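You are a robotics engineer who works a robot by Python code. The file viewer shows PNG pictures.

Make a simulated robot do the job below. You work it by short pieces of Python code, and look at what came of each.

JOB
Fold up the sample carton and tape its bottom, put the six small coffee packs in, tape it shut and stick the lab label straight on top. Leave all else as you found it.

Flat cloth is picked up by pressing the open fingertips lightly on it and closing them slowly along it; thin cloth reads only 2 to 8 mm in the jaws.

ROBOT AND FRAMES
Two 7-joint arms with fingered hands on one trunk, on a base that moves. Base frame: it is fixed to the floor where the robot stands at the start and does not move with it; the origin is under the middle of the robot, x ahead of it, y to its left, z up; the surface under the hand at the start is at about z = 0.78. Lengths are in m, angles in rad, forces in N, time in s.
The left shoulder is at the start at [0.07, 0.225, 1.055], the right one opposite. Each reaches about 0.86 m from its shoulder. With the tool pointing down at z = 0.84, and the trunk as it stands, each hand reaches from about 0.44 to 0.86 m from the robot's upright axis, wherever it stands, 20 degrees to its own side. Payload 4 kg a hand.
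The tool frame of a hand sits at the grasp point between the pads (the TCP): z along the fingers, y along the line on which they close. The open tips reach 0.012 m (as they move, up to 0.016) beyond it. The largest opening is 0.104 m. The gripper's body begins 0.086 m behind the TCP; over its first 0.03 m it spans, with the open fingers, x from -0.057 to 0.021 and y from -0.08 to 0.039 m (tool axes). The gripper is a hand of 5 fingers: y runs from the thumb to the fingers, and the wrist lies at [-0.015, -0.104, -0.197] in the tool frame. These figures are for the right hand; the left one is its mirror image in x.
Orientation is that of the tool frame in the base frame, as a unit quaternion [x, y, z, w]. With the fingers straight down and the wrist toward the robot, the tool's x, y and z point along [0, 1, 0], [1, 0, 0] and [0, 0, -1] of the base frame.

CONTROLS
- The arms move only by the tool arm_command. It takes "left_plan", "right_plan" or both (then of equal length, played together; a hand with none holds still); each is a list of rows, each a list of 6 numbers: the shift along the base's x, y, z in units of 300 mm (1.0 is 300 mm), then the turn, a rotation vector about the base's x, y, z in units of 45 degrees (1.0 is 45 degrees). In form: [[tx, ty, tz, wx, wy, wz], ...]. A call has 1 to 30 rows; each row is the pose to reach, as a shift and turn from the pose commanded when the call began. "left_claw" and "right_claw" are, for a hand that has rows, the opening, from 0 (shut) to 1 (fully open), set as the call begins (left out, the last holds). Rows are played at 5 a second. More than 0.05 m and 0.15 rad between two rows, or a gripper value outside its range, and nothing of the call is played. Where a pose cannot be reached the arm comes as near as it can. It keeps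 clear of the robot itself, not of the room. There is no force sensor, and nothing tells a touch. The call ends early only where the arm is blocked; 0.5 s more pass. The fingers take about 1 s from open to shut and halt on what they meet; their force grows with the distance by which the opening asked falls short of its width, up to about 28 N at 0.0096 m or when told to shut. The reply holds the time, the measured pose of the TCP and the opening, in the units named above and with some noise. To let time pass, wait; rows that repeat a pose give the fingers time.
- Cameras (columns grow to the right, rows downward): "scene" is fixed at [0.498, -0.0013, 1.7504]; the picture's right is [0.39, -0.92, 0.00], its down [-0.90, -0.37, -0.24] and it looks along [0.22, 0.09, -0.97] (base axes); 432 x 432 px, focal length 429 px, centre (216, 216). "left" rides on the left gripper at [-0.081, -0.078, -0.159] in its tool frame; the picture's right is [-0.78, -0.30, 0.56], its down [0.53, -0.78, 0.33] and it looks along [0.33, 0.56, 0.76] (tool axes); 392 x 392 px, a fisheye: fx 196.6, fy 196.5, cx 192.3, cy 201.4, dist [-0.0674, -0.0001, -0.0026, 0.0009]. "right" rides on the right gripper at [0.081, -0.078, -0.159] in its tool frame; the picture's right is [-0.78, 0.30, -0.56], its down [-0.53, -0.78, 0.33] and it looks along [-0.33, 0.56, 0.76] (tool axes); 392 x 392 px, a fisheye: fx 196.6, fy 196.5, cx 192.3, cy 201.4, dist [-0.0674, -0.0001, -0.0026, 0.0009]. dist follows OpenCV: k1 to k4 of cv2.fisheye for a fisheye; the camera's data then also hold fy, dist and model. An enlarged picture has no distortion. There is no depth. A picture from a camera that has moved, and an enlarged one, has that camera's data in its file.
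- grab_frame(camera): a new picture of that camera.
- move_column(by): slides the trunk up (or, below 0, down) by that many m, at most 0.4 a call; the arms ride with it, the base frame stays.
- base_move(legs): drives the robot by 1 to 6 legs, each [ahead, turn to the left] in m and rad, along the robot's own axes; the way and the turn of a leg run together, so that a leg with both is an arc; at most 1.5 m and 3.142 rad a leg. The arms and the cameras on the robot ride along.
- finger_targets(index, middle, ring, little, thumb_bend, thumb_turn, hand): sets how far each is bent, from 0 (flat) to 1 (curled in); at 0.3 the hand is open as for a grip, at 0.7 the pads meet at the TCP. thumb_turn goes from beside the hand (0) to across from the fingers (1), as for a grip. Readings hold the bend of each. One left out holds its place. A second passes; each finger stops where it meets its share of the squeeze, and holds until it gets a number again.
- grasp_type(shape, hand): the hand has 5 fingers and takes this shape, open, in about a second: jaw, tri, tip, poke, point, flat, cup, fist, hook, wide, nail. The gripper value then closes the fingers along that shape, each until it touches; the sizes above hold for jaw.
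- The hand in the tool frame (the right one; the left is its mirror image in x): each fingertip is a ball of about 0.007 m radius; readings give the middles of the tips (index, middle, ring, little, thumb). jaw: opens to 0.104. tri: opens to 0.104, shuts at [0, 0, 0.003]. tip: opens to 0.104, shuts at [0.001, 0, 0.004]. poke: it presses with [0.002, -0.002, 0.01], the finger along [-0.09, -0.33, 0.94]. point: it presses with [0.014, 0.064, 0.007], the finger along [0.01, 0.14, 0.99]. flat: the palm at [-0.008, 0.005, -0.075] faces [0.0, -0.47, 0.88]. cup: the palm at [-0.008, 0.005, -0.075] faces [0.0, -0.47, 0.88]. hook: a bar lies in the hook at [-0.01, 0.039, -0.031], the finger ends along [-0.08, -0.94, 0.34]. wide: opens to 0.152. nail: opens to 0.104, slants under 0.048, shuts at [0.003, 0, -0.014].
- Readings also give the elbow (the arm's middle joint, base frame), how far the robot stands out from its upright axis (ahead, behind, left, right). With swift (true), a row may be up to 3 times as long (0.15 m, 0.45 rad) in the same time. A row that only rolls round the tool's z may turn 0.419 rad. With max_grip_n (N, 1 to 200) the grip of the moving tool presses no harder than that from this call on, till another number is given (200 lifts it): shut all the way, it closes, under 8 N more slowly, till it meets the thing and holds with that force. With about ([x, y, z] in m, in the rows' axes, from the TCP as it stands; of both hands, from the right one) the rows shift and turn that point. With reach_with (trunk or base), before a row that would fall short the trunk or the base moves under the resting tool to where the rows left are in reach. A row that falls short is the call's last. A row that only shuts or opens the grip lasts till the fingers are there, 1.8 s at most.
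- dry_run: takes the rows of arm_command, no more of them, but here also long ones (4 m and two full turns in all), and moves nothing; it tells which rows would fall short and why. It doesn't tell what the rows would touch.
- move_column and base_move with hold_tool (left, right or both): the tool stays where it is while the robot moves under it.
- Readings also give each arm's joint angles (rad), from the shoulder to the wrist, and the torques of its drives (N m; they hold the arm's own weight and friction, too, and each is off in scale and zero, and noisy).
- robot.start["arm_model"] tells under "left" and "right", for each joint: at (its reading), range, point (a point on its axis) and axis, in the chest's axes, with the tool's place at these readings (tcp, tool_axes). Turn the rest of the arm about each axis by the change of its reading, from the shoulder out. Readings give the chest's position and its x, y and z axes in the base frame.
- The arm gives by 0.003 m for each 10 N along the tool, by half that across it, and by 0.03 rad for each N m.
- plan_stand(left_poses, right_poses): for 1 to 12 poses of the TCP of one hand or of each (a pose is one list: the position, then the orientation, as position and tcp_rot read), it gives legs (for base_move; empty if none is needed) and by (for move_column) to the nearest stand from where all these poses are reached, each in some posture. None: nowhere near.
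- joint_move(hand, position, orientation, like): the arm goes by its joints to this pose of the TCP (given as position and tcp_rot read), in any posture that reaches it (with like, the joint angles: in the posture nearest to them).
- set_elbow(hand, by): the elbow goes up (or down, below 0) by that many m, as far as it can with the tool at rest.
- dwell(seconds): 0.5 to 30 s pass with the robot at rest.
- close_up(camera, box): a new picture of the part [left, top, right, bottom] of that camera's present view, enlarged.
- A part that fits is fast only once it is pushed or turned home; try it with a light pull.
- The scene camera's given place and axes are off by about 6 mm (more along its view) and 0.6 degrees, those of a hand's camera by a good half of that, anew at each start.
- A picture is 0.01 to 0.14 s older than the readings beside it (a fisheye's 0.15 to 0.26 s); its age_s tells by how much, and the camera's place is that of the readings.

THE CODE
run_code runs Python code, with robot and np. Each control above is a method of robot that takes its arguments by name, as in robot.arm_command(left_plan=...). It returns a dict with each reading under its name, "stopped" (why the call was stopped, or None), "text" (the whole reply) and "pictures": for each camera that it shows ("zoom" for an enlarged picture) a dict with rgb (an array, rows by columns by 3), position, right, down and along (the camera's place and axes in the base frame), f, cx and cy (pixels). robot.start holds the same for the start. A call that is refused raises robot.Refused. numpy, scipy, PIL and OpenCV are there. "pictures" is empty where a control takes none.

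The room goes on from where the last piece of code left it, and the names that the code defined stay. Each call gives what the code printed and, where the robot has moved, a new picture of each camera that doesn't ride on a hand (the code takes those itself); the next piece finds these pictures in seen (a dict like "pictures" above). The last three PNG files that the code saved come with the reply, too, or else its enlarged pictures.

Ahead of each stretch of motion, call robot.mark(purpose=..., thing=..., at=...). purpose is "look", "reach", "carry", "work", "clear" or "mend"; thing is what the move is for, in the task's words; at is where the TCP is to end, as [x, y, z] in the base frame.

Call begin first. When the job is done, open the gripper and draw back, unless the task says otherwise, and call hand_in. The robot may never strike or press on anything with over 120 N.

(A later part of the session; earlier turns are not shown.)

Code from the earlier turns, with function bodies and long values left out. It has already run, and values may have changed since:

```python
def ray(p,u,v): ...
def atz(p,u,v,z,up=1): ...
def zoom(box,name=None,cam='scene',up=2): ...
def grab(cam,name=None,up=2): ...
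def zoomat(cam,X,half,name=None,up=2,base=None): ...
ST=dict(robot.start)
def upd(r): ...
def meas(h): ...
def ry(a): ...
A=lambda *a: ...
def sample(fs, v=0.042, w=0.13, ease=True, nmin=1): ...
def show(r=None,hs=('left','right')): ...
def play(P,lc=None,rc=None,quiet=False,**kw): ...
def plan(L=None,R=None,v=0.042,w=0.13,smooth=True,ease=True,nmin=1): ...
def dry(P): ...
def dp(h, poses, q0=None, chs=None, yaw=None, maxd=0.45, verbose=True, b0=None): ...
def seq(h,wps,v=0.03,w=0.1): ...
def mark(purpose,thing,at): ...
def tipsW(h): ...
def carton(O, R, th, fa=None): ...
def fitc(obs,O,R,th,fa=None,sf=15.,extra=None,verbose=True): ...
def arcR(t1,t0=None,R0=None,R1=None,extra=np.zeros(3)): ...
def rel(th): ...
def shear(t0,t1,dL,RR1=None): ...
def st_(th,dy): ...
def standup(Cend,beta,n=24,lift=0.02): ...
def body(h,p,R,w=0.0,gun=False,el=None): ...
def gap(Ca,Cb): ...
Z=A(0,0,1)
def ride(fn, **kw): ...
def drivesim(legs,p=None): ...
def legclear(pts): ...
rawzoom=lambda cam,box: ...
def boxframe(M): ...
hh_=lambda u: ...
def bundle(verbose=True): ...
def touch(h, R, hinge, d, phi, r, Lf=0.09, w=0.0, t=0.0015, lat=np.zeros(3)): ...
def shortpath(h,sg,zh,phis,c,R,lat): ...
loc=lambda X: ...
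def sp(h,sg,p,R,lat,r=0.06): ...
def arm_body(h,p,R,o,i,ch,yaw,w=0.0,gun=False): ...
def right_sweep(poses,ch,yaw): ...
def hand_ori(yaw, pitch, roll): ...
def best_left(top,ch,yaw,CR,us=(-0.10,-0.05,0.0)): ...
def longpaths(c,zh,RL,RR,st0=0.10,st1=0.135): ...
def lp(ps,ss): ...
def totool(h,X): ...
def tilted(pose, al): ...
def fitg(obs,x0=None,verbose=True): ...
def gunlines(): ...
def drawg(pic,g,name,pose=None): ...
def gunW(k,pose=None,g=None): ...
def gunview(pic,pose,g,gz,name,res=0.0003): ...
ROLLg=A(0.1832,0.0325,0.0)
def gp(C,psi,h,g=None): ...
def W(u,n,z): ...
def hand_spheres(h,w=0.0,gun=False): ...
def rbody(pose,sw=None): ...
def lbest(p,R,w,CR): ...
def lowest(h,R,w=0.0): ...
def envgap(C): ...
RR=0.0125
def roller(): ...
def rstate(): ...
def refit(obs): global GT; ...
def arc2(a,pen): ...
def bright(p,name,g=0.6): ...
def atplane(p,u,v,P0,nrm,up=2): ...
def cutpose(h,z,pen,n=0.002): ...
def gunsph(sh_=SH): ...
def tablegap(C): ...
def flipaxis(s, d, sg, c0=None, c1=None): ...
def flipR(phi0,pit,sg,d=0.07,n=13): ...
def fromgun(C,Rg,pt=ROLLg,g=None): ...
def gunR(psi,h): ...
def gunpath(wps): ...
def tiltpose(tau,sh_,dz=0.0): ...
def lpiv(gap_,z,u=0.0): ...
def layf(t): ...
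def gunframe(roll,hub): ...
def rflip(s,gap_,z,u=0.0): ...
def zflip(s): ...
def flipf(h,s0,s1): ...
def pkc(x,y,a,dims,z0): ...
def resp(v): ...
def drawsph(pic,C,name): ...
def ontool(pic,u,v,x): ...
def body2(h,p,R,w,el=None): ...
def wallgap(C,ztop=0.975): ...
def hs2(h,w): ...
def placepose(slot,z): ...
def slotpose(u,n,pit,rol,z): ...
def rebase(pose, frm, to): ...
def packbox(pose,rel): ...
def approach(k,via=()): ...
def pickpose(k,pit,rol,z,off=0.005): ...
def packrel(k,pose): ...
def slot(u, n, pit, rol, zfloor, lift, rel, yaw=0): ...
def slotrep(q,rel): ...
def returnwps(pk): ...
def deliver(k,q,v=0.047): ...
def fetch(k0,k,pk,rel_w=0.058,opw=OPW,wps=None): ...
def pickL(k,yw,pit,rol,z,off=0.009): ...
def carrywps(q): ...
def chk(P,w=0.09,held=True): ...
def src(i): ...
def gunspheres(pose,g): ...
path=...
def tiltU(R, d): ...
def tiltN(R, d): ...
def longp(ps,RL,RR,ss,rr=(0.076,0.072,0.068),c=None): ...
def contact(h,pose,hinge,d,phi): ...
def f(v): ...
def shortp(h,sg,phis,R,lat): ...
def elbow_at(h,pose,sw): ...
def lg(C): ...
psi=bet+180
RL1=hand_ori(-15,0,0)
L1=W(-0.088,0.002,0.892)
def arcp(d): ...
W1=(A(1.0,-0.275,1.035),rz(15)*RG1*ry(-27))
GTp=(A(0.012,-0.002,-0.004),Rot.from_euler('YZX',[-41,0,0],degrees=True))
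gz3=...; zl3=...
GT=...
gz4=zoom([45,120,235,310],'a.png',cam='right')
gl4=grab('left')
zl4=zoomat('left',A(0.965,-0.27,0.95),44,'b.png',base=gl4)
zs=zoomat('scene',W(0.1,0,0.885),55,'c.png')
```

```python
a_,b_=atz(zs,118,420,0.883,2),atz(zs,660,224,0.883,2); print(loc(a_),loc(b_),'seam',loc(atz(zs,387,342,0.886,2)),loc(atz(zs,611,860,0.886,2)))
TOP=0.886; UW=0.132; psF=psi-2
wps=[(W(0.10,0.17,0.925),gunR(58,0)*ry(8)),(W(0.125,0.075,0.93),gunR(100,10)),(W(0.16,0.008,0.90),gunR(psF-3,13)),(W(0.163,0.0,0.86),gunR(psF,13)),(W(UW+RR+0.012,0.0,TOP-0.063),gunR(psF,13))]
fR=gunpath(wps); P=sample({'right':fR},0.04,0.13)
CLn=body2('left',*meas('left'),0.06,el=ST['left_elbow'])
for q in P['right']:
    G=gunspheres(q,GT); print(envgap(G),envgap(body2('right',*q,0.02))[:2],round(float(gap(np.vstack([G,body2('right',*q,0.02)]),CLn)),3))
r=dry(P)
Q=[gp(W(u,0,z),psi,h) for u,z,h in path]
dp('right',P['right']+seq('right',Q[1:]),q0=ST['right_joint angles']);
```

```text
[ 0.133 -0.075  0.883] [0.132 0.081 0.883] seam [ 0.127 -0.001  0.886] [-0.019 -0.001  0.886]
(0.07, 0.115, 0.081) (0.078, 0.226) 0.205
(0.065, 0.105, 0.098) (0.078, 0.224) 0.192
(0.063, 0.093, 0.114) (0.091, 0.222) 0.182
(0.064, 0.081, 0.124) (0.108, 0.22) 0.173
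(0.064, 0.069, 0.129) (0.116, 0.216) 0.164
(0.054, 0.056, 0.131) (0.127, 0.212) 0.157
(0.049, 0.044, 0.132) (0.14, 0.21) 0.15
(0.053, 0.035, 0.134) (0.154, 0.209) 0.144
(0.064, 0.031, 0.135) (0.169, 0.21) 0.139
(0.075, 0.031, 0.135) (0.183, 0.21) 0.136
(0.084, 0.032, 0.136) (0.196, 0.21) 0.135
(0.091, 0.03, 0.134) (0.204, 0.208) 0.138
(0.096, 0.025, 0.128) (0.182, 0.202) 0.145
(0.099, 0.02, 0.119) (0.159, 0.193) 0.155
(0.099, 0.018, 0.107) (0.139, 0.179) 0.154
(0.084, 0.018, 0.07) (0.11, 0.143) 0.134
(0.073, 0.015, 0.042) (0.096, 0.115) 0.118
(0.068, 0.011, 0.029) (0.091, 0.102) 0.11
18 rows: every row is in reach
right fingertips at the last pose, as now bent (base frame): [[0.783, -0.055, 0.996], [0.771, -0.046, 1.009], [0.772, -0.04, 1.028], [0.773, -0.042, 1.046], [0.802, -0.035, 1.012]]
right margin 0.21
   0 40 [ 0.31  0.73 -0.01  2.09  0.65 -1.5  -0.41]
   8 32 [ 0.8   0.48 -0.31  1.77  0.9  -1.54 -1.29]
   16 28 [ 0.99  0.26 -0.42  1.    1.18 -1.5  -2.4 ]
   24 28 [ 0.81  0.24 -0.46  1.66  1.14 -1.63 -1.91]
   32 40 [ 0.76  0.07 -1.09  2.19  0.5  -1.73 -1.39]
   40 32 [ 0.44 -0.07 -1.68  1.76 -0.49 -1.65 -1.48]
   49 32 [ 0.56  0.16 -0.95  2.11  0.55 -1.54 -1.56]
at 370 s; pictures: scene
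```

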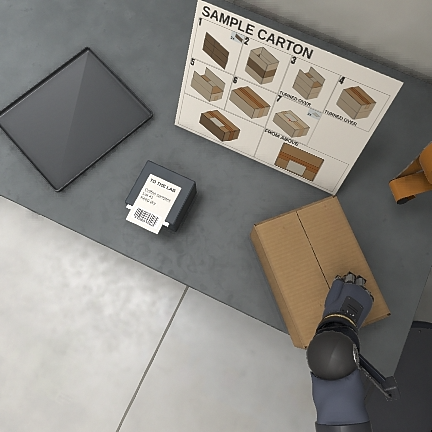

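```python
psF=psi-0.5
wps=[(W(0.10,0.17,0.925),gunR(58,0)*ry(8)),(W(0.125,0.075,0.93),gunR(100,10)),(W(0.162,0.008,0.90),gunR(psF-3,13)),(W(0.166,0.0,0.86),gunR(psF,13)),(W(UW+RR+0.017,0.0,TOP-0.063),gunR(psF,13))]
P=sample({'right':gunpath(wps)},0.04,0.13); r=dry(P)
if 'every row' in r['text']:
    mark('carry','tape tool (to the far end wall)',P['right'][-1][0]); play(P); rstate(); roller()
    gA=zoom([45,110,235,300],'a.png',cam='right'); zsA=zoomat('scene',A(0.81,-0.04,0.92),55,'b.png'); glA=grab('left','l.png')
```

```text
18 rows: every row is in reach
right fingertips at the last pose, as now bent (base frame): [[0.787, -0.052, 0.996], [0.775, -0.043, 1.009], [0.776, -0.037, 1.028], [0.776, -0.04, 1.046], [0.806, -0.032, 1.012]]
right [ 0.7918 -0.0436  1.0069] err mm [ 0.8  0.9 -1. ] deg [-0.4  0.3 -0.3] grip 0.0164 q [1.08, 0.361, -0.731, 0.93, 1.473, -1.353, -2.433] elb [0.9292, -0.4321, 1.1382]
t 373.8 chest [0.5467, -0.7246, 1.2764] base [0.5503, -0.7248, 1.404] stopped None
rot err deg (u,n,z) [-0.06 -0.46 -0.27] bend [0.68, 0.67, 0.73, 0.76, 0.62, 1.0] tips [[0.0081, 0.0116, 0.0029], [-0.0114, 0.0117, 0.0032], [-0.0262, 0.0015, -0.0048], [-0.0365, -0.004, -0.0195], [-0.001, -0.0193, 0.0031]]
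roller [0.161 0.    0.822] axis [ 0.013 -1.    -0.001] h 12.5
at 374 s; pictures: scene, a.png, b.png, l.png
```

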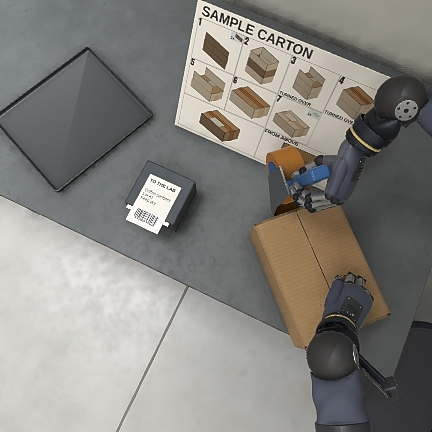

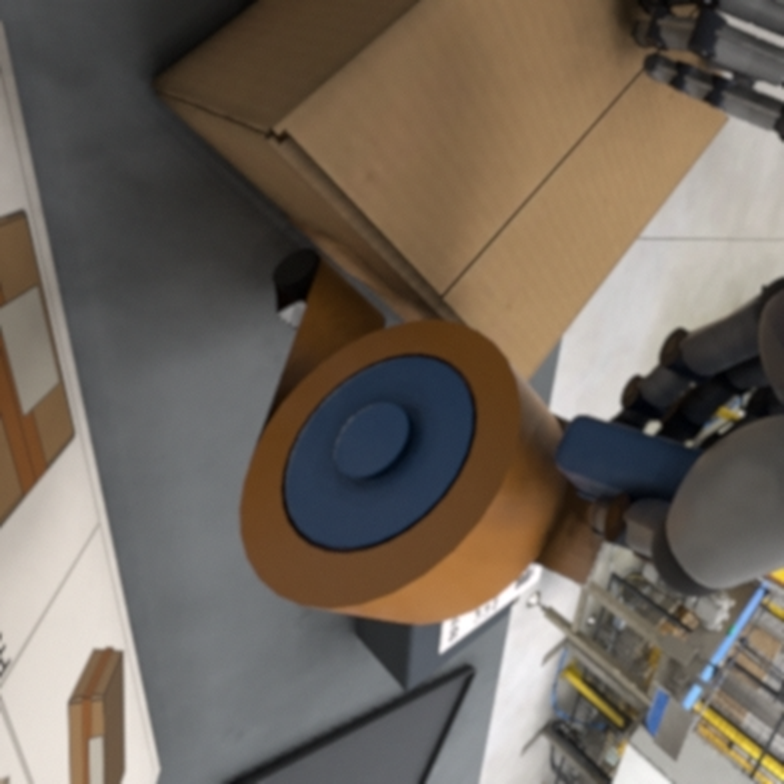

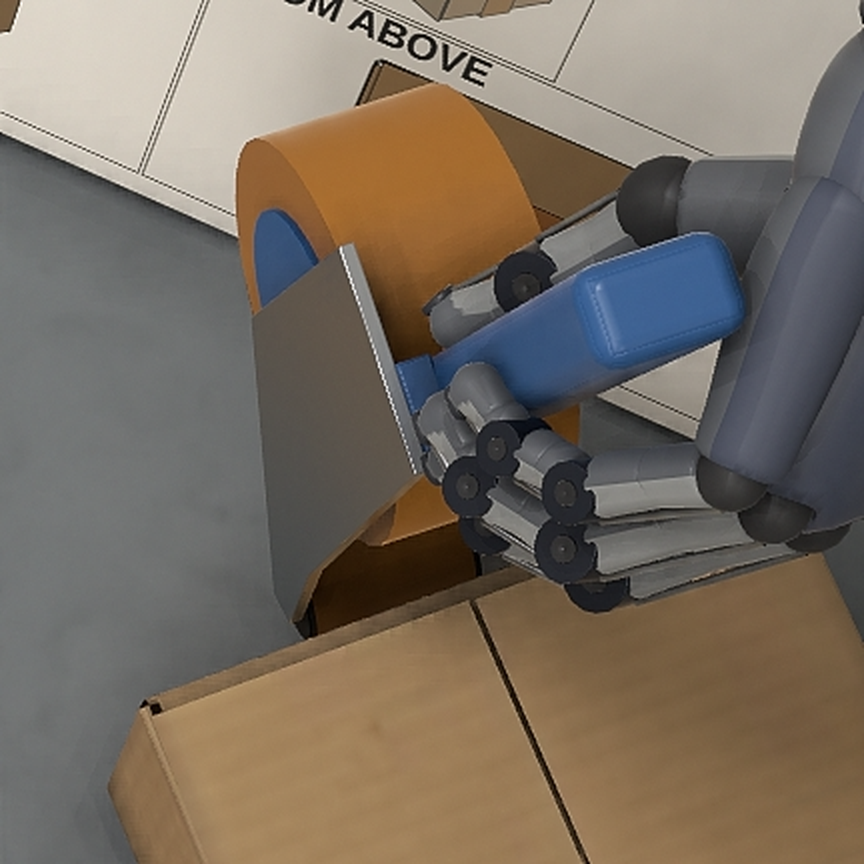

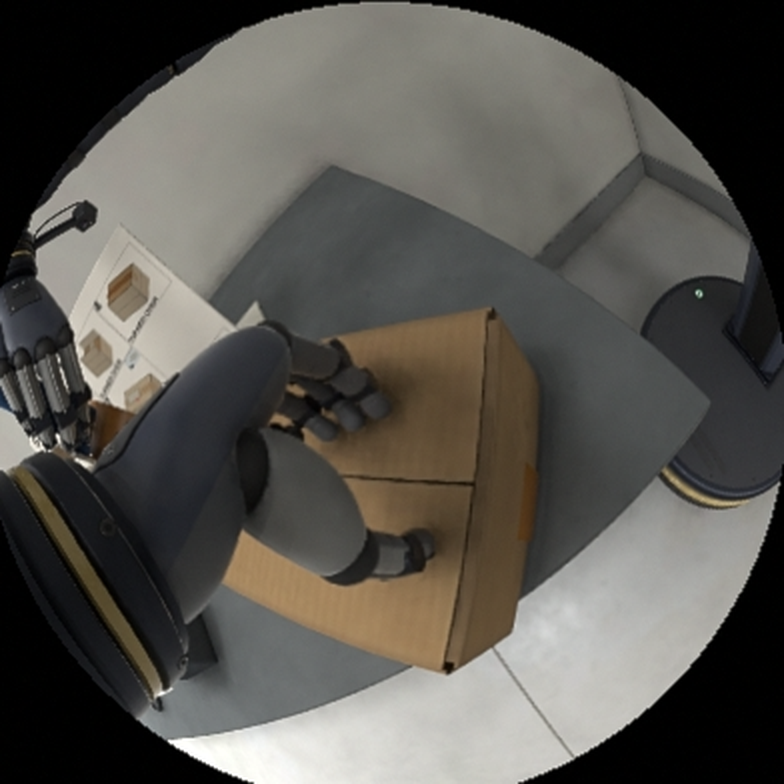

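```python
refit([(gA,296,267,'roll'),(gA,372,440,'hub'),(gA,571,440,'hn'),(gA,585,585,'pc'),(zsA,347,245,'pc'),(zsA,419,472,'pc2'),(zsA,660,298,'he')])
drawg(gA,GT,'a.png'); drawg(zsA,GT,'b.png')
print('seam end by right cam',loc(atz(gA,443,296,0.886,2)),'corner',loc(atz(gA,272,139,0.883,2)),'foot',loc(atz(gA,156,82,0.783,2)))
```

```text
gun in tool: origin [ 0.0056 -0.0034 -0.0034] euler YZX [-44.9   7.5  -7.3] res [0.9, 0.4, 0.5, 0.6, 0.5, 2.1, 1.3]
tips in gun frame [[0.0081, 0.0136, 0.0045], [-0.0053, 0.0137, 0.0186], [-0.0227, 0.0052, 0.0223], [-0.0409, 0.0024, 0.0188], [-0.0021, -0.0168, 0.0072]]
roller [ 0.156 -0.003  0.82 ] axis [ 0.055 -0.998 -0.012] h 11.4
seam end by right cam [0.127 0.002 0.886] corner [0.132 0.091 0.883] foot [0.129 0.094 0.783]
at 374 s; pictures: a.png, b.png
```

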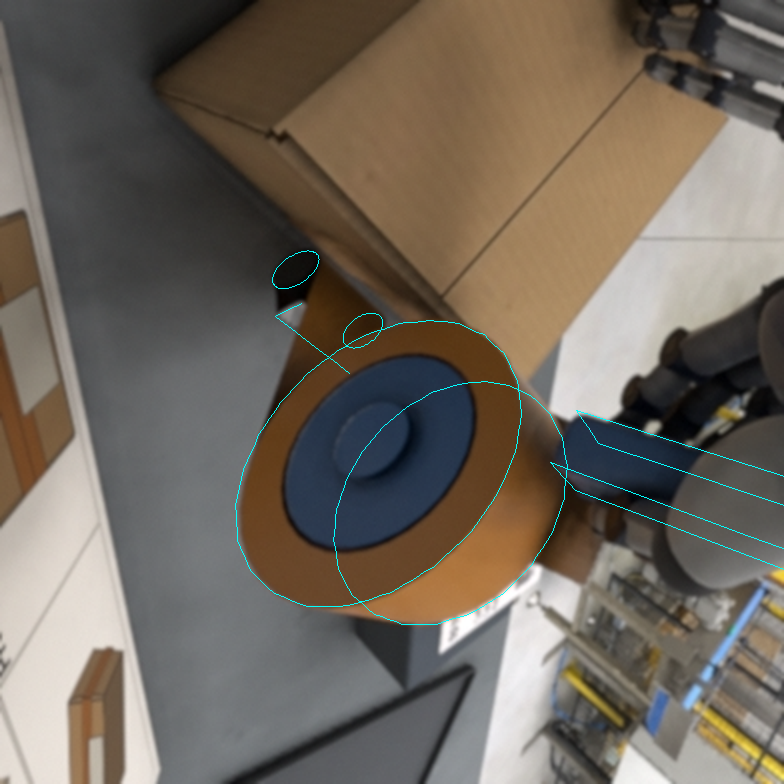

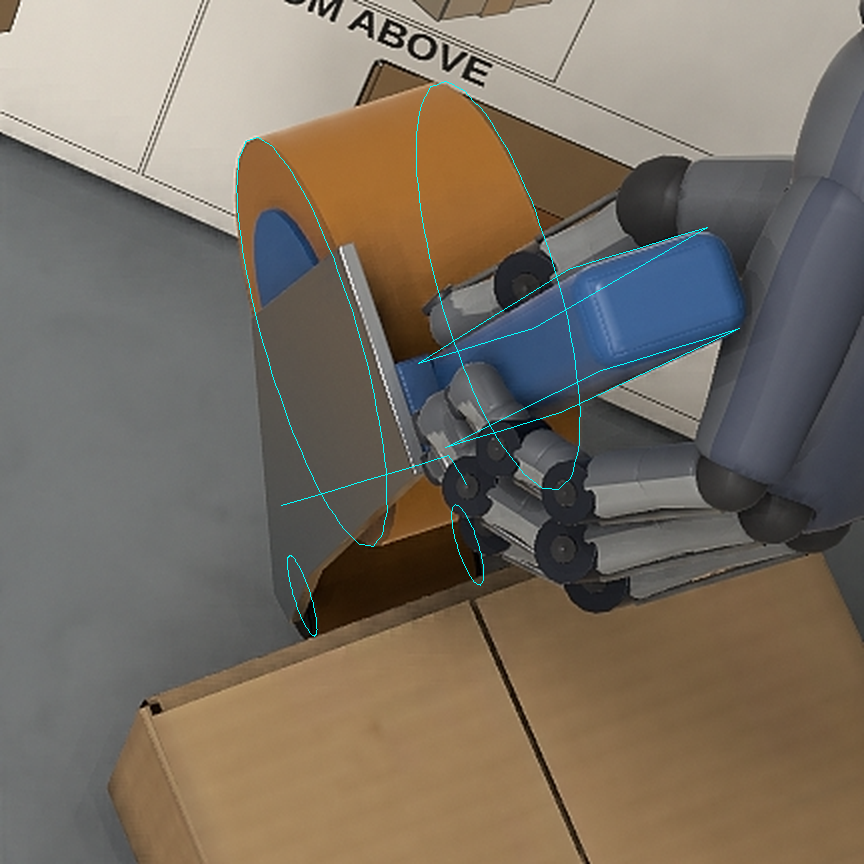

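```python
GT0=GT
wp=[gp(W(UW+RR+0.002,0,0.823),psF,13),gp(W(UW+RR-0.017,0,0.8235),psF,14)]
mark('work','tape (start it on the far end wall)',wp[-1][0])
P=plan(L=[(L1-Z*0.0025,RL1)],R=wp,v=0.008,w=0.06); r=dry(P)
if 'every row' in r['text']:
    play(P); rstate(); roller()
    gA=zoom([45,110,235,300],'a.png',cam='right'); zsA=zoomat('scene',A(0.81,-0.04,0.92),55,'b.png'); gA2=zoom([60,130,140,210],cam='right'); bright(gA2,'c.png')
    print('left tips',[loc(x).tolist() for x in tipsW('left')])
```

```text
7 rows: every row is in reach
left fingertips at the last pose, as now bent (base frame): [[0.665, -0.233, 0.885], [0.672, -0.217, 0.886], [0.677, -0.201, 0.889], [0.681, -0.187, 0.901], [0.594, -0.207, 0.887]]
right fingertips at the last pose, as now bent (base frame): [[0.764, -0.08, 0.998], [0.753, -0.072, 1.011], [0.753, -0.067, 1.029], [0.754, -0.07, 1.049], [0.783, -0.06, 1.014]]
left [ 0.6328 -0.2179  0.8957] err mm [ 2.7 -0.7  6.2] deg [-0.1 -0.5 -0.1] grip 0.0609 q [1.037, 0.415, -1.316, 1.382, 1.588, -1.047, -0.897] elb [0.2685, -0.3342, 1.1255]
right [ 0.7734 -0.0681  1.0091] err mm [ 4.7  4.9 -0.4] deg [ 1.2 -1.  -0.6] grip 0.0163 q [0.993, 0.431, -0.742, 1.18, 1.424, -1.316, -2.347] elb [0.9453, -0.4574, 1.1213]
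t 375.5 chest [0.5466, -0.7256, 1.2758] base [0.5503, -0.7248, 1.404] stopped None
rot err deg (u,n,z) [ 0.15  1.58 -0.6 ] bend [0.7, 0.68, 0.73, 0.76, 0.59, 1.0] tips [[0.0082, 0.0097, 0.0022], [-0.01, 0.0113, 0.0039], [-0.0262, 0.0015, -0.0048], [-0.0365, -0.004, -0.0195], [0.0003, -0.0213, 0.0028]]
roller [ 0.139 -0.001  0.824] axis [ 0.019 -1.     0.003] h 15.6
left tips [[-0.073, 0.039, 0.892], [-0.056, 0.033, 0.893], [-0.041, 0.024, 0.896], [-0.029, 0.018, 0.908], [-0.107, -0.028, 0.893]]
at 376 s; pictures: scene, a.png, b.png, c.png
```

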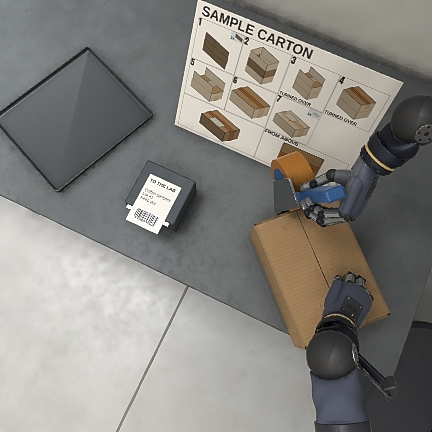

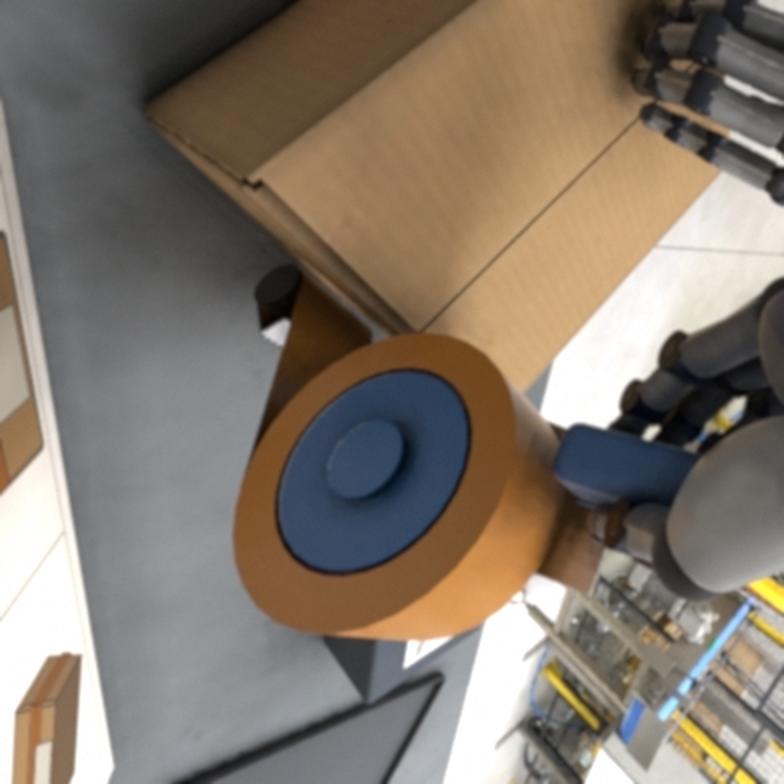

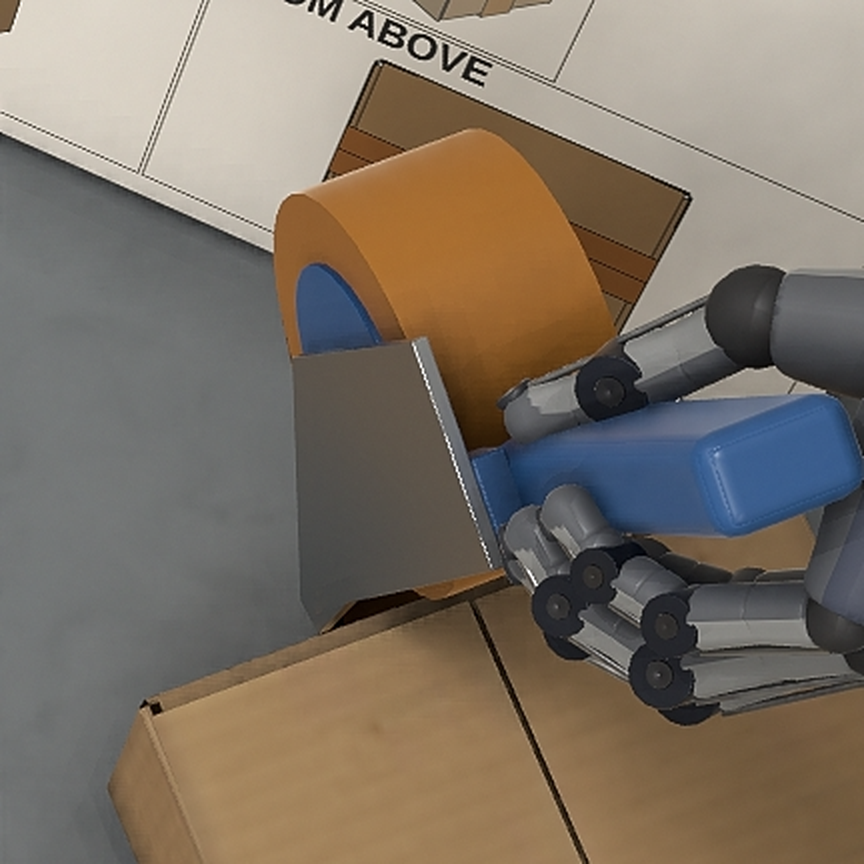

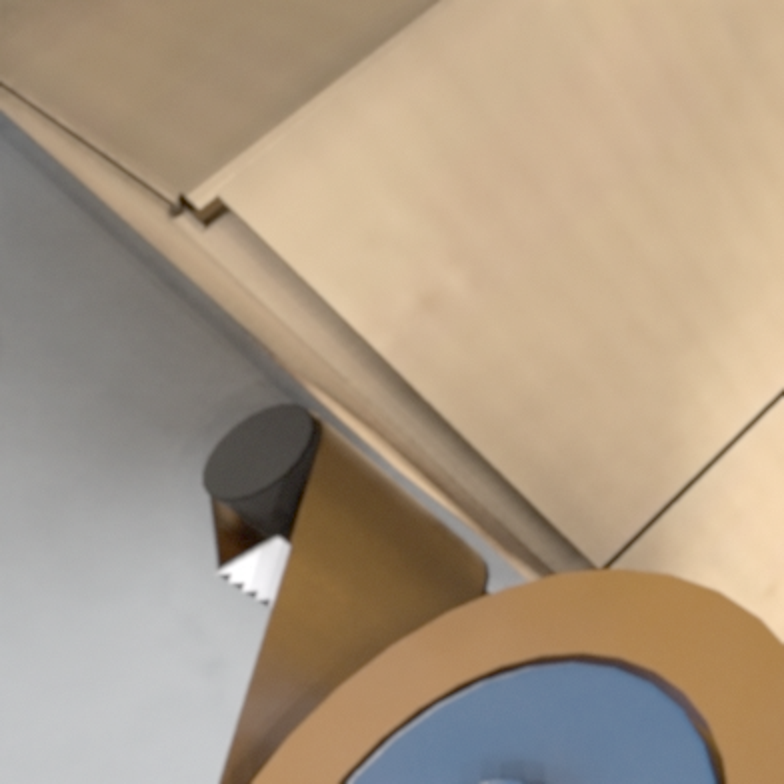

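```python
refit([(gA,278,288,'roll'),(gA,365,460,'hub'),(gA,568,447,'hn'),(gA,590,592,'pc'),(zsA,420,340,'pc'),(zsA,493,568,'pc2'),(zsA,782,465,'he'),(gA2,260,452,'roll'),(gA2,219,572,'bt')])
pm,Rm=meas('right'); Og=pm+Rm.apply(GT[0]); Rg=Rm*GT[1]
for uv in[(293,357),(300,598),(319,630),(350,601),(420,588),(493,568),(420,340)]:
    o,d=ray(zsA,(uv[0]+.5)/2-.5,(uv[1]+.5)/2-.5); n_=Rg.apply([0,0,1]); X=o+d*((Og+n_*0.028-o)@n_)/(d@n_); print(uv,Rg.inv().apply(X-Og).round(4),loc(X))
```

```text
gun in tool: origin [ 0.0073 -0.0067 -0.0029] euler YZX [-45.7   4.7  -8.2] res [0.9, 0.9, 0.3, 0.6, 0.4, 1.5, 0.5, 0.8, 0.7]
tips in gun frame [[0.0056, 0.0154, 0.0052], [-0.0057, 0.0159, 0.0196], [-0.024, 0.0069, 0.0239], [-0.0421, 0.0033, 0.0205], [-0.002, -0.0156, 0.0068]]
roller [0.152 0.    0.824] axis [-0.    -1.     0.004] h 18.4
(293, 357) [ 0.1114 -0.0404  0.028 ] [ 0.198 -0.027  0.916]
(300, 598) [0.1929 0.0294 0.028 ] [ 0.158 -0.028  0.816]
(319, 630) [0.1832 0.0387 0.028 ] [ 0.146 -0.028  0.823]
(350, 601) [0.1374 0.0281 0.028 ] [ 0.142 -0.028  0.869]
(420, 588) [0.0644 0.0216 0.028 ] [ 0.125 -0.027  0.941]
(493, 568) [-0.0018  0.0143  0.028 ] [ 0.111 -0.027  1.006]
(420, 340) [-0.004  -0.0405  0.028 ] [ 0.162 -0.027  1.025]
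at 376 s; pictures: none, as the robot has not moved
```

```python
GT1=GT
wp=[gp(W(UW+RR-0.002,0,0.8235),psF,11),gp(W(UW+RR-0.008,0,0.8235),psF,6)]
P=plan(R=wp,v=0.008,w=0.05); r=dry(P); print([envgap(gunspheres(q,GT))[0] for q in P['right']],envgap(body2('right',*wp[-1],0.02)))
if 'every row' in r['text']:
    mark('work','tape (start it on the far end wall)',wp[-1][0])
    play(P); rstate(); roller()
    gA=zoom([45,110,235,300],'a.png',cam='right'); zsA=zoomat('scene',A(0.81,-0.04,0.92),55,'b.png'); gA2=zoom([60,130,140,210],cam='right'); bright(gA2,'c.png')
```

```text
6 rows: every row is in reach
right fingertips at the last pose, as now bent (base frame): [[0.788, -0.058, 1.002], [0.777, -0.049, 1.014], [0.778, -0.041, 1.032], [0.782, -0.042, 1.051], [0.808, -0.036, 1.013]]
[0.08, 0.078, 0.076, 0.075, 0.074, 0.074] (0.073, 0.107, 0.211)
right [ 0.7946 -0.0459  1.0099] err mm [ 3.6  4.3 -1. ] deg [ 0.9 -1.1 -0. ] grip 0.0163 q [1.115, 0.33, -0.689, 0.791, 1.548, -1.438, -2.492] elb [0.9247, -0.4231, 1.151]
t 377.0 chest [0.5463, -0.726, 1.2758] base [0.5503, -0.7248, 1.404] stopped None
rot err deg (u,n,z) [-0.05  1.43 -0.04] bend [0.7, 0.68, 0.73, 0.76, 0.59, 1.0] tips [[0.0082, 0.0097, 0.0022], [-0.01, 0.0113, 0.0039], [-0.0262, 0.0015, -0.0048], [-0.0365, -0.004, -0.0195], [-0.0007, -0.0207, 0.003]]
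roller [ 0.147 -0.     0.822] axis [ 0.01  -1.    -0.001] h 7.4
at 377 s; pictures: scene, a.png, b.png, c.png
```

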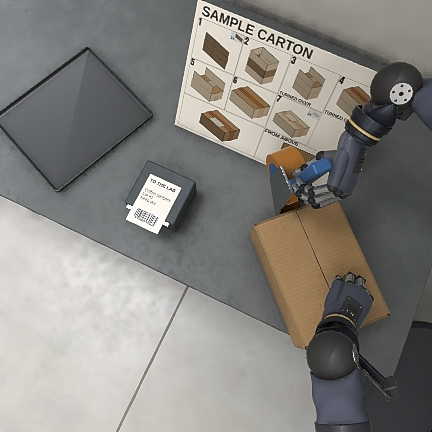

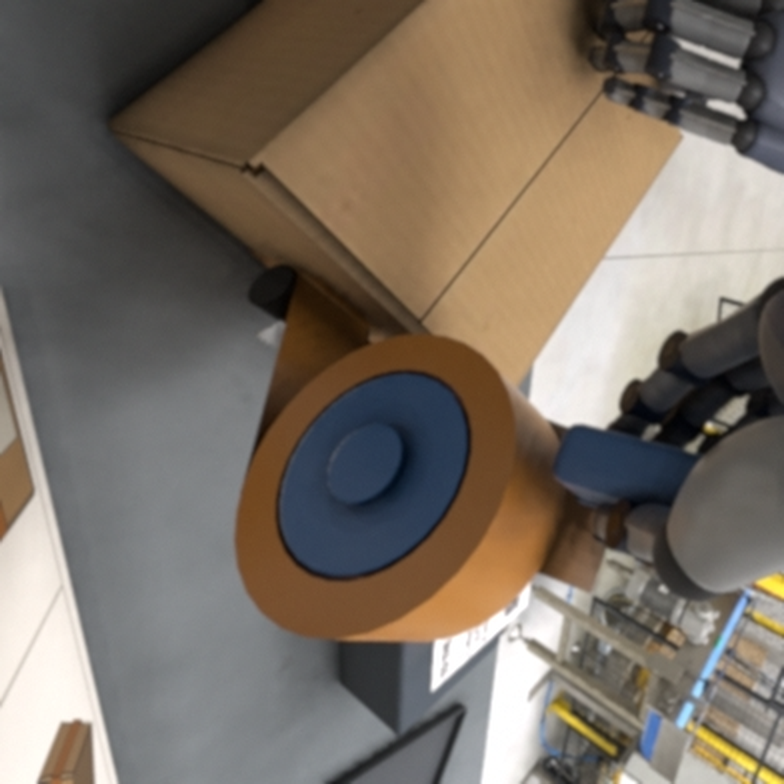

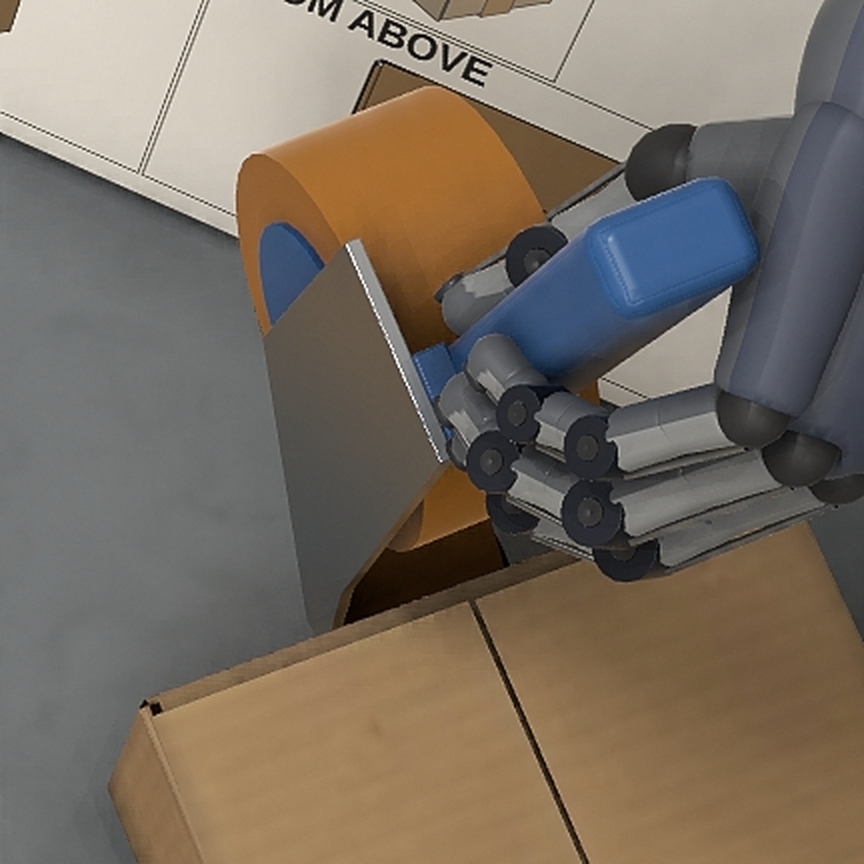

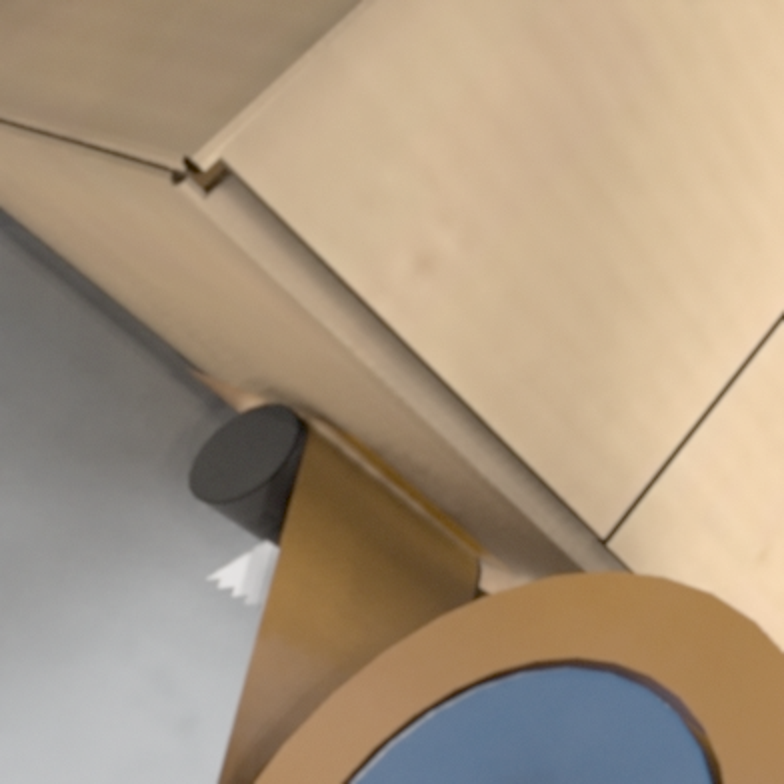

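```python
wp=[gp(W(UW+RR-0.009,0,0.84),psF,7.5),gp(W(UW+RR-0.009,0,0.862),psF,10)]
P=plan(R=wp,v=0.008,w=0.05); r=dry(P)
if 'every row' in r['text']:
    mark('work','tape (roll it up the far end wall)',wp[-1][0])
    play(P); rstate(); roller()
    gA=zoom([45,110,235,300],'a.png',cam='right'); zsA=zoomat('scene',A(0.81,-0.04,0.95),55,'b.png'); gA2=zoom([50,120,140,210],cam='right'); bright(gA2,'c.png')
```

```text
7 rows: every row is in reach
right fingertips at the last pose, as now bent (base frame): [[0.778, -0.067, 1.04], [0.766, -0.059, 1.051], [0.767, -0.052, 1.07], [0.769, -0.054, 1.089], [0.797, -0.045, 1.053]]
right [ 0.7831 -0.057   1.0503] err mm [2.4 2.8 0.8] deg [ 1.  -1.  -0.1] grip 0.0163 q [1.11, 0.394, -0.719, 1.018, 1.527, -1.424, -2.347] elb [0.9415, -0.4349, 1.1566]
t 378.8 chest [0.5477, -0.7262, 1.2777] base [0.5503, -0.7248, 1.404] stopped None
rot err deg (u,n,z) [ 0.06  1.38 -0.11] bend [0.7, 0.68, 0.73, 0.76, 0.59, 1.0] tips [[0.0082, 0.0097, 0.0022], [-0.01, 0.0113, 0.0039], [-0.0262, 0.0015, -0.0048], [-0.0365, -0.004, -0.0195], [-0.0007, -0.0207, 0.003]]
roller [ 0.144 -0.001  0.863] axis [ 0.011 -1.     0.001] h 11.4
at 379 s; pictures: scene, a.png, b.png, c.png
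```

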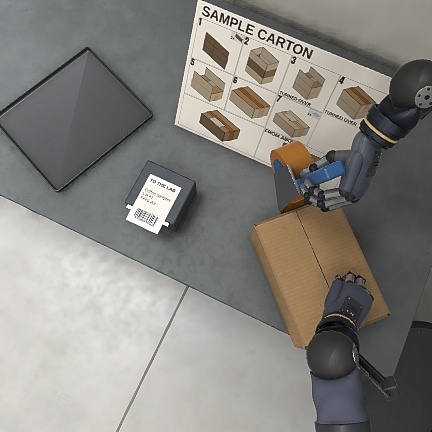

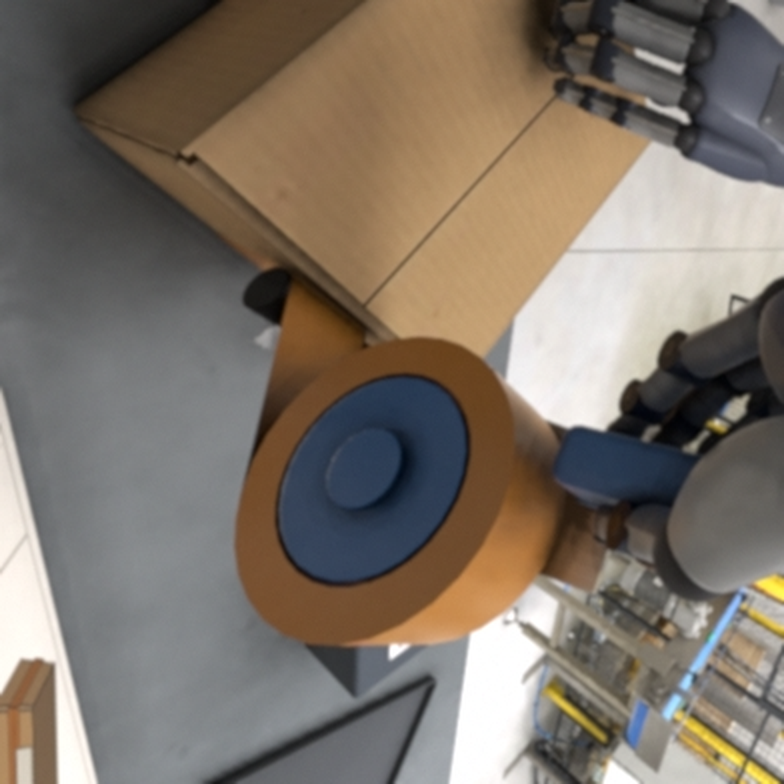

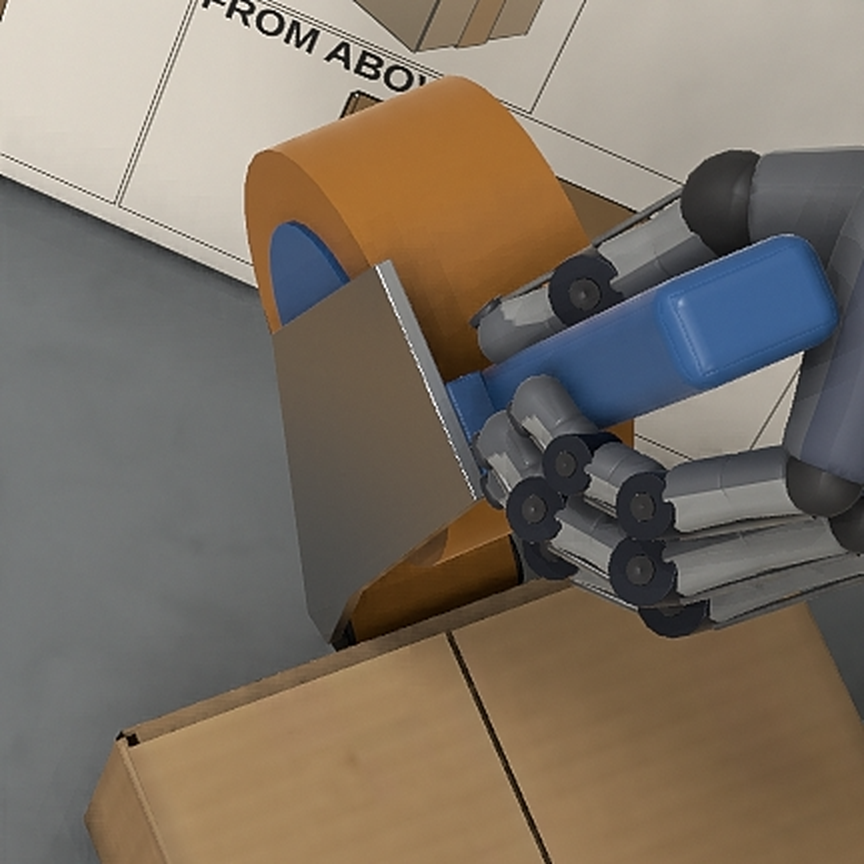

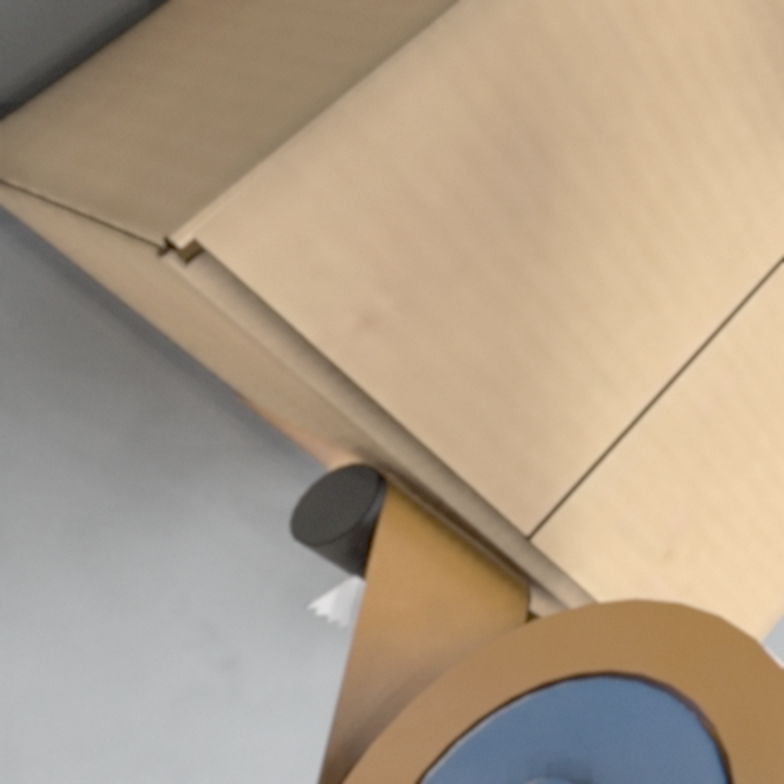

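```python
refit([(gA,266,291,'roll'),(gA,364,467,'hub'),(gA,568,448,'hn'),(gA,590,593,'pc'),(zsA,382,263,'pc'),(zsA,477,498,'pc2'),(zsA,750,313,'he'),(gA2,337,504,'roll'),(gA2,308,608,'bt')])
print('cmd roller',loc(gunW(ROLLg)))
NS=0.0
wp=[gp(W(0.138,0.001,TOP-0.007),psi,13),gp(W(0.134,0.0,TOP+0.008),psi,14),gp(W(0.124,NS,TOP+0.0115),psi,14),gp(W(0.108,NS,TOP+0.007),psi,14),gp(W(0.06,NS,TOP+0.006),psi,13)]
P=plan(R=wp,v=0.011,w=0.05); r=dry(P)
if 'every row' in r['text']:
    mark('work','tape (along the top seam)',wp[-1][0])
    play(P); rstate(); roller()
    gA=zoom([45,110,235,300],'a.png',cam='right'); zsA=zoomat('scene',A(0.77,-0.08,0.95),75,'b.png'); glC=grab('left','l.png')
    print('left tips',[loc(x).tolist() for x in tipsW('left')]); show(hs=('left',))
```

```text
gun in tool: origin [ 0.0074 -0.006  -0.0019] euler YZX [-45.4   3.4 -10. ] res [0.3, 0.7, 0.3, 0.4, 0.7, 1.8, 1.3, 1.0, 0.3]
tips in gun frame [[0.0044, 0.0148, 0.0049], [-0.0071, 0.0146, 0.0193], [-0.0252, 0.0051, 0.0231], [-0.0432, 0.0012, 0.0194], [-0.0031, -0.0159, 0.0065]]
roller [0.147 0.001 0.862] axis [-0.017 -1.    -0.014] h 12.6
cmd roller [0.139 0.002 0.861]
12 rows: every row is in reach
right fingertips at the last pose, as now bent (base frame): [[0.717, -0.125, 1.07], [0.705, -0.117, 1.082], [0.706, -0.111, 1.101], [0.708, -0.114, 1.12], [0.736, -0.105, 1.085]]
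right [ 0.7206 -0.118   1.0832] err mm [0.8 0.7 3.1] deg [ 0.1 -0.2 -0.1] grip 0.0164 q [1.005, 0.466, -0.721, 1.475, 1.466, -1.382, -1.995] elb [0.9563, -0.4618, 1.1301]
t 381.5 chest [0.5472, -0.7279, 1.2769] base [0.5503, -0.7248, 1.404] stopped None
rot err deg (u,n,z) [-0.05  0.22 -0.07] bend [0.69, 0.68, 0.73, 0.76, 0.62, 1.0] tips [[0.0082, 0.0104, 0.0034], [-0.0108, 0.0109, 0.0027], [-0.0262, 0.0015, -0.0048], [-0.0379, -0.0047, -0.0195], [-0.0006, -0.0208, 0.0026]]
roller [0.062 0.    0.895] axis [ 0.001 -1.    -0.001] h 13.2
left tips [[-0.073, 0.039, 0.892], [-0.057, 0.033, 0.893], [-0.041, 0.024, 0.896], [-0.029, 0.018, 0.908], [-0.107, -0.028, 0.893]]
left [ 0.6323 -0.2183  0.8957] err mm [ 2.2 -1.1  6.2] deg [ 0.  -0.4  0. ] grip 0.0608 q [1.035, 0.414, -1.316, 1.377, 1.585, -1.044, -0.899] elb [0.2668, -0.3337, 1.1207]
t 381.5 chest [0.5472, -0.7279, 1.2769] base [0.5503, -0.7248, 1.404] stopped None
at 382 s; pictures: scene, a.png, b.png, l.png
```

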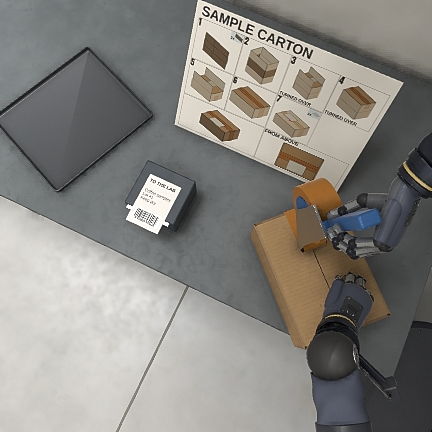

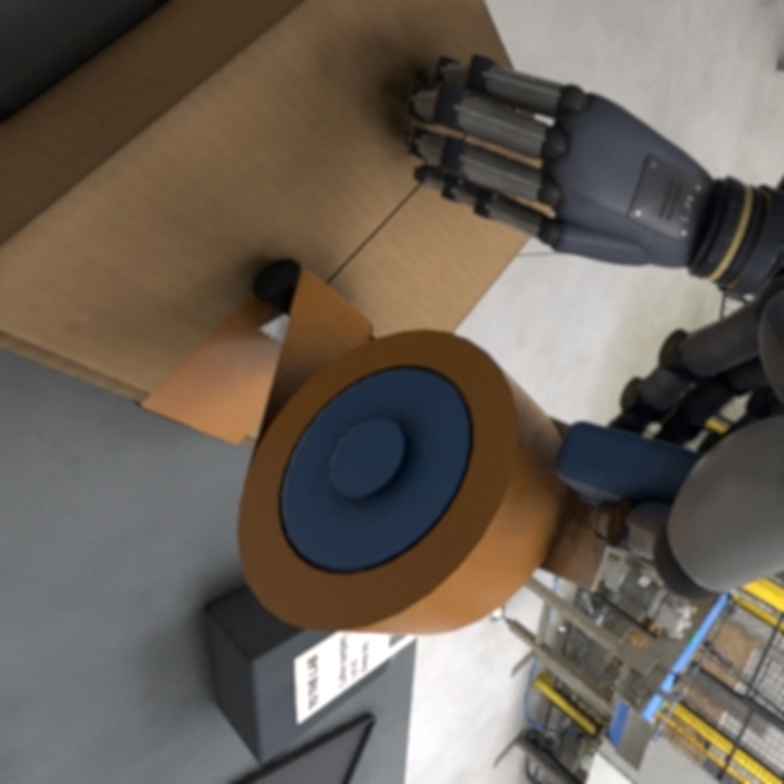

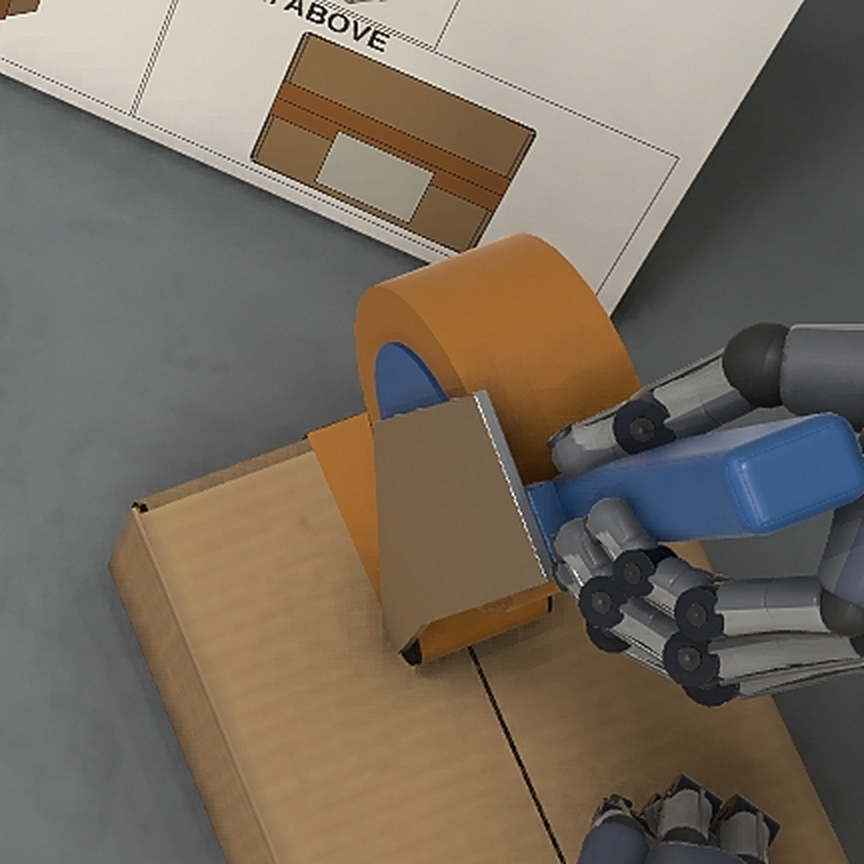

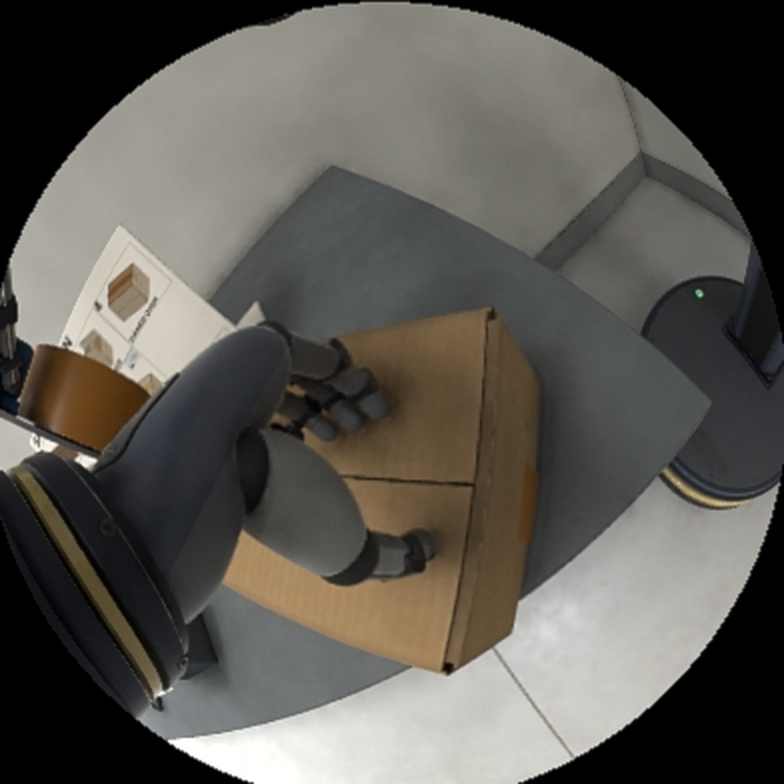

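```python
refit([(gA,278,280,'roll'),(gA,367,458,'hub'),(gA,570,443,'hn'),(gA,590,588,'pc'),(zsA,479,392,'pc'),(zsA,546,579,'pc2'),(zsA,797,474,'he')])
wp=[gp(W(0.0,0.001,TOP+0.0065),psi,10)]
CLn=body2('left',*meas('left'),0.06,el=ST['left_elbow'])
print('gap at u=0',gap(np.vstack([gunspheres(wp[0],GT),body2('right',*wp[0],0.02)]),CLn))
RL2=hand_ori(-10,30,-12); L2=W(-0.085,-0.064,TOP+0.007)
wl=[(W(-0.090,0.0,TOP+0.023),hand_ori(-14,4,-2)),(W(-0.090,-0.035,TOP+0.033),hand_ori(-12,18,-8)),(W(-0.086,-0.063,TOP+0.024),RL2),(L2,RL2)]
PL=plan(L=wl,v=0.02,w=0.09); CRn=np.vstack([gunspheres(wp[0],GT),body2('right',*wp[0],0.02,el=ST['right_elbow'])])
print([round(float(gap(body2('left',*q,0.04),CRn)),3) for q in PL['left']]); dry(PL)
# clearance of the later pass to the side hold
CL2=body2('left',L2,RL2,0.0,el=elbow_at('left',(L2,RL2),60))
for u,z,h in[(-0.06,0.893,12),(-0.11,0.893,14),(-0.135,0.895,18),(-0.15,0.877,45),(-0.147,0.875,75),(-0.135,0.829,75),(-0.145,0.829,27)]:
    q=gp(W(u,0,z),psi,h); print(u,h,round(float(gap(np.vstack([gunspheres(q,GT),body2('right',*q,0.02,el=elbow_at('right',q,35))]),CL2)),3))
```

```text
gun in tool: origin [ 0.0076 -0.0044 -0.0023] euler YZX [-45.    5.   -9.4] res [0.6, 1.0, 0.7, 0.5, 0.3, 2.0, 0.4]
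tips in gun frame [[0.0057, 0.0136, 0.0059], [-0.0081, 0.0131, 0.019], [-0.0251, 0.0044, 0.0232], [-0.0442, 0.0002, 0.0203], [-0.0037, -0.0174, 0.0065]]
roller [0.055 0.    0.895] axis [ 0.012 -1.    -0.001] h 11.6
gap at u=0 0.013753431474716131
[0.012, 0.013, 0.017, 0.023, 0.033, 0.042, 0.052, 0.049, 0.048]
9 rows: every row is in reach
left fingertips at the last pose, as now bent (base frame): [[0.62, -0.176, 0.909], [0.625, -0.159, 0.908], [0.628, -0.142, 0.907], [0.624, -0.126, 0.914], [0.555, -0.166, 0.873]]
-0.06 12 0.026
-0.11 14 0.021
-0.135 18 0.034
-0.15 45 0.055
-0.147 75 0.055
-0.135 75 0.064
-0.145 27 0.023
at 382 s; pictures: scene
```

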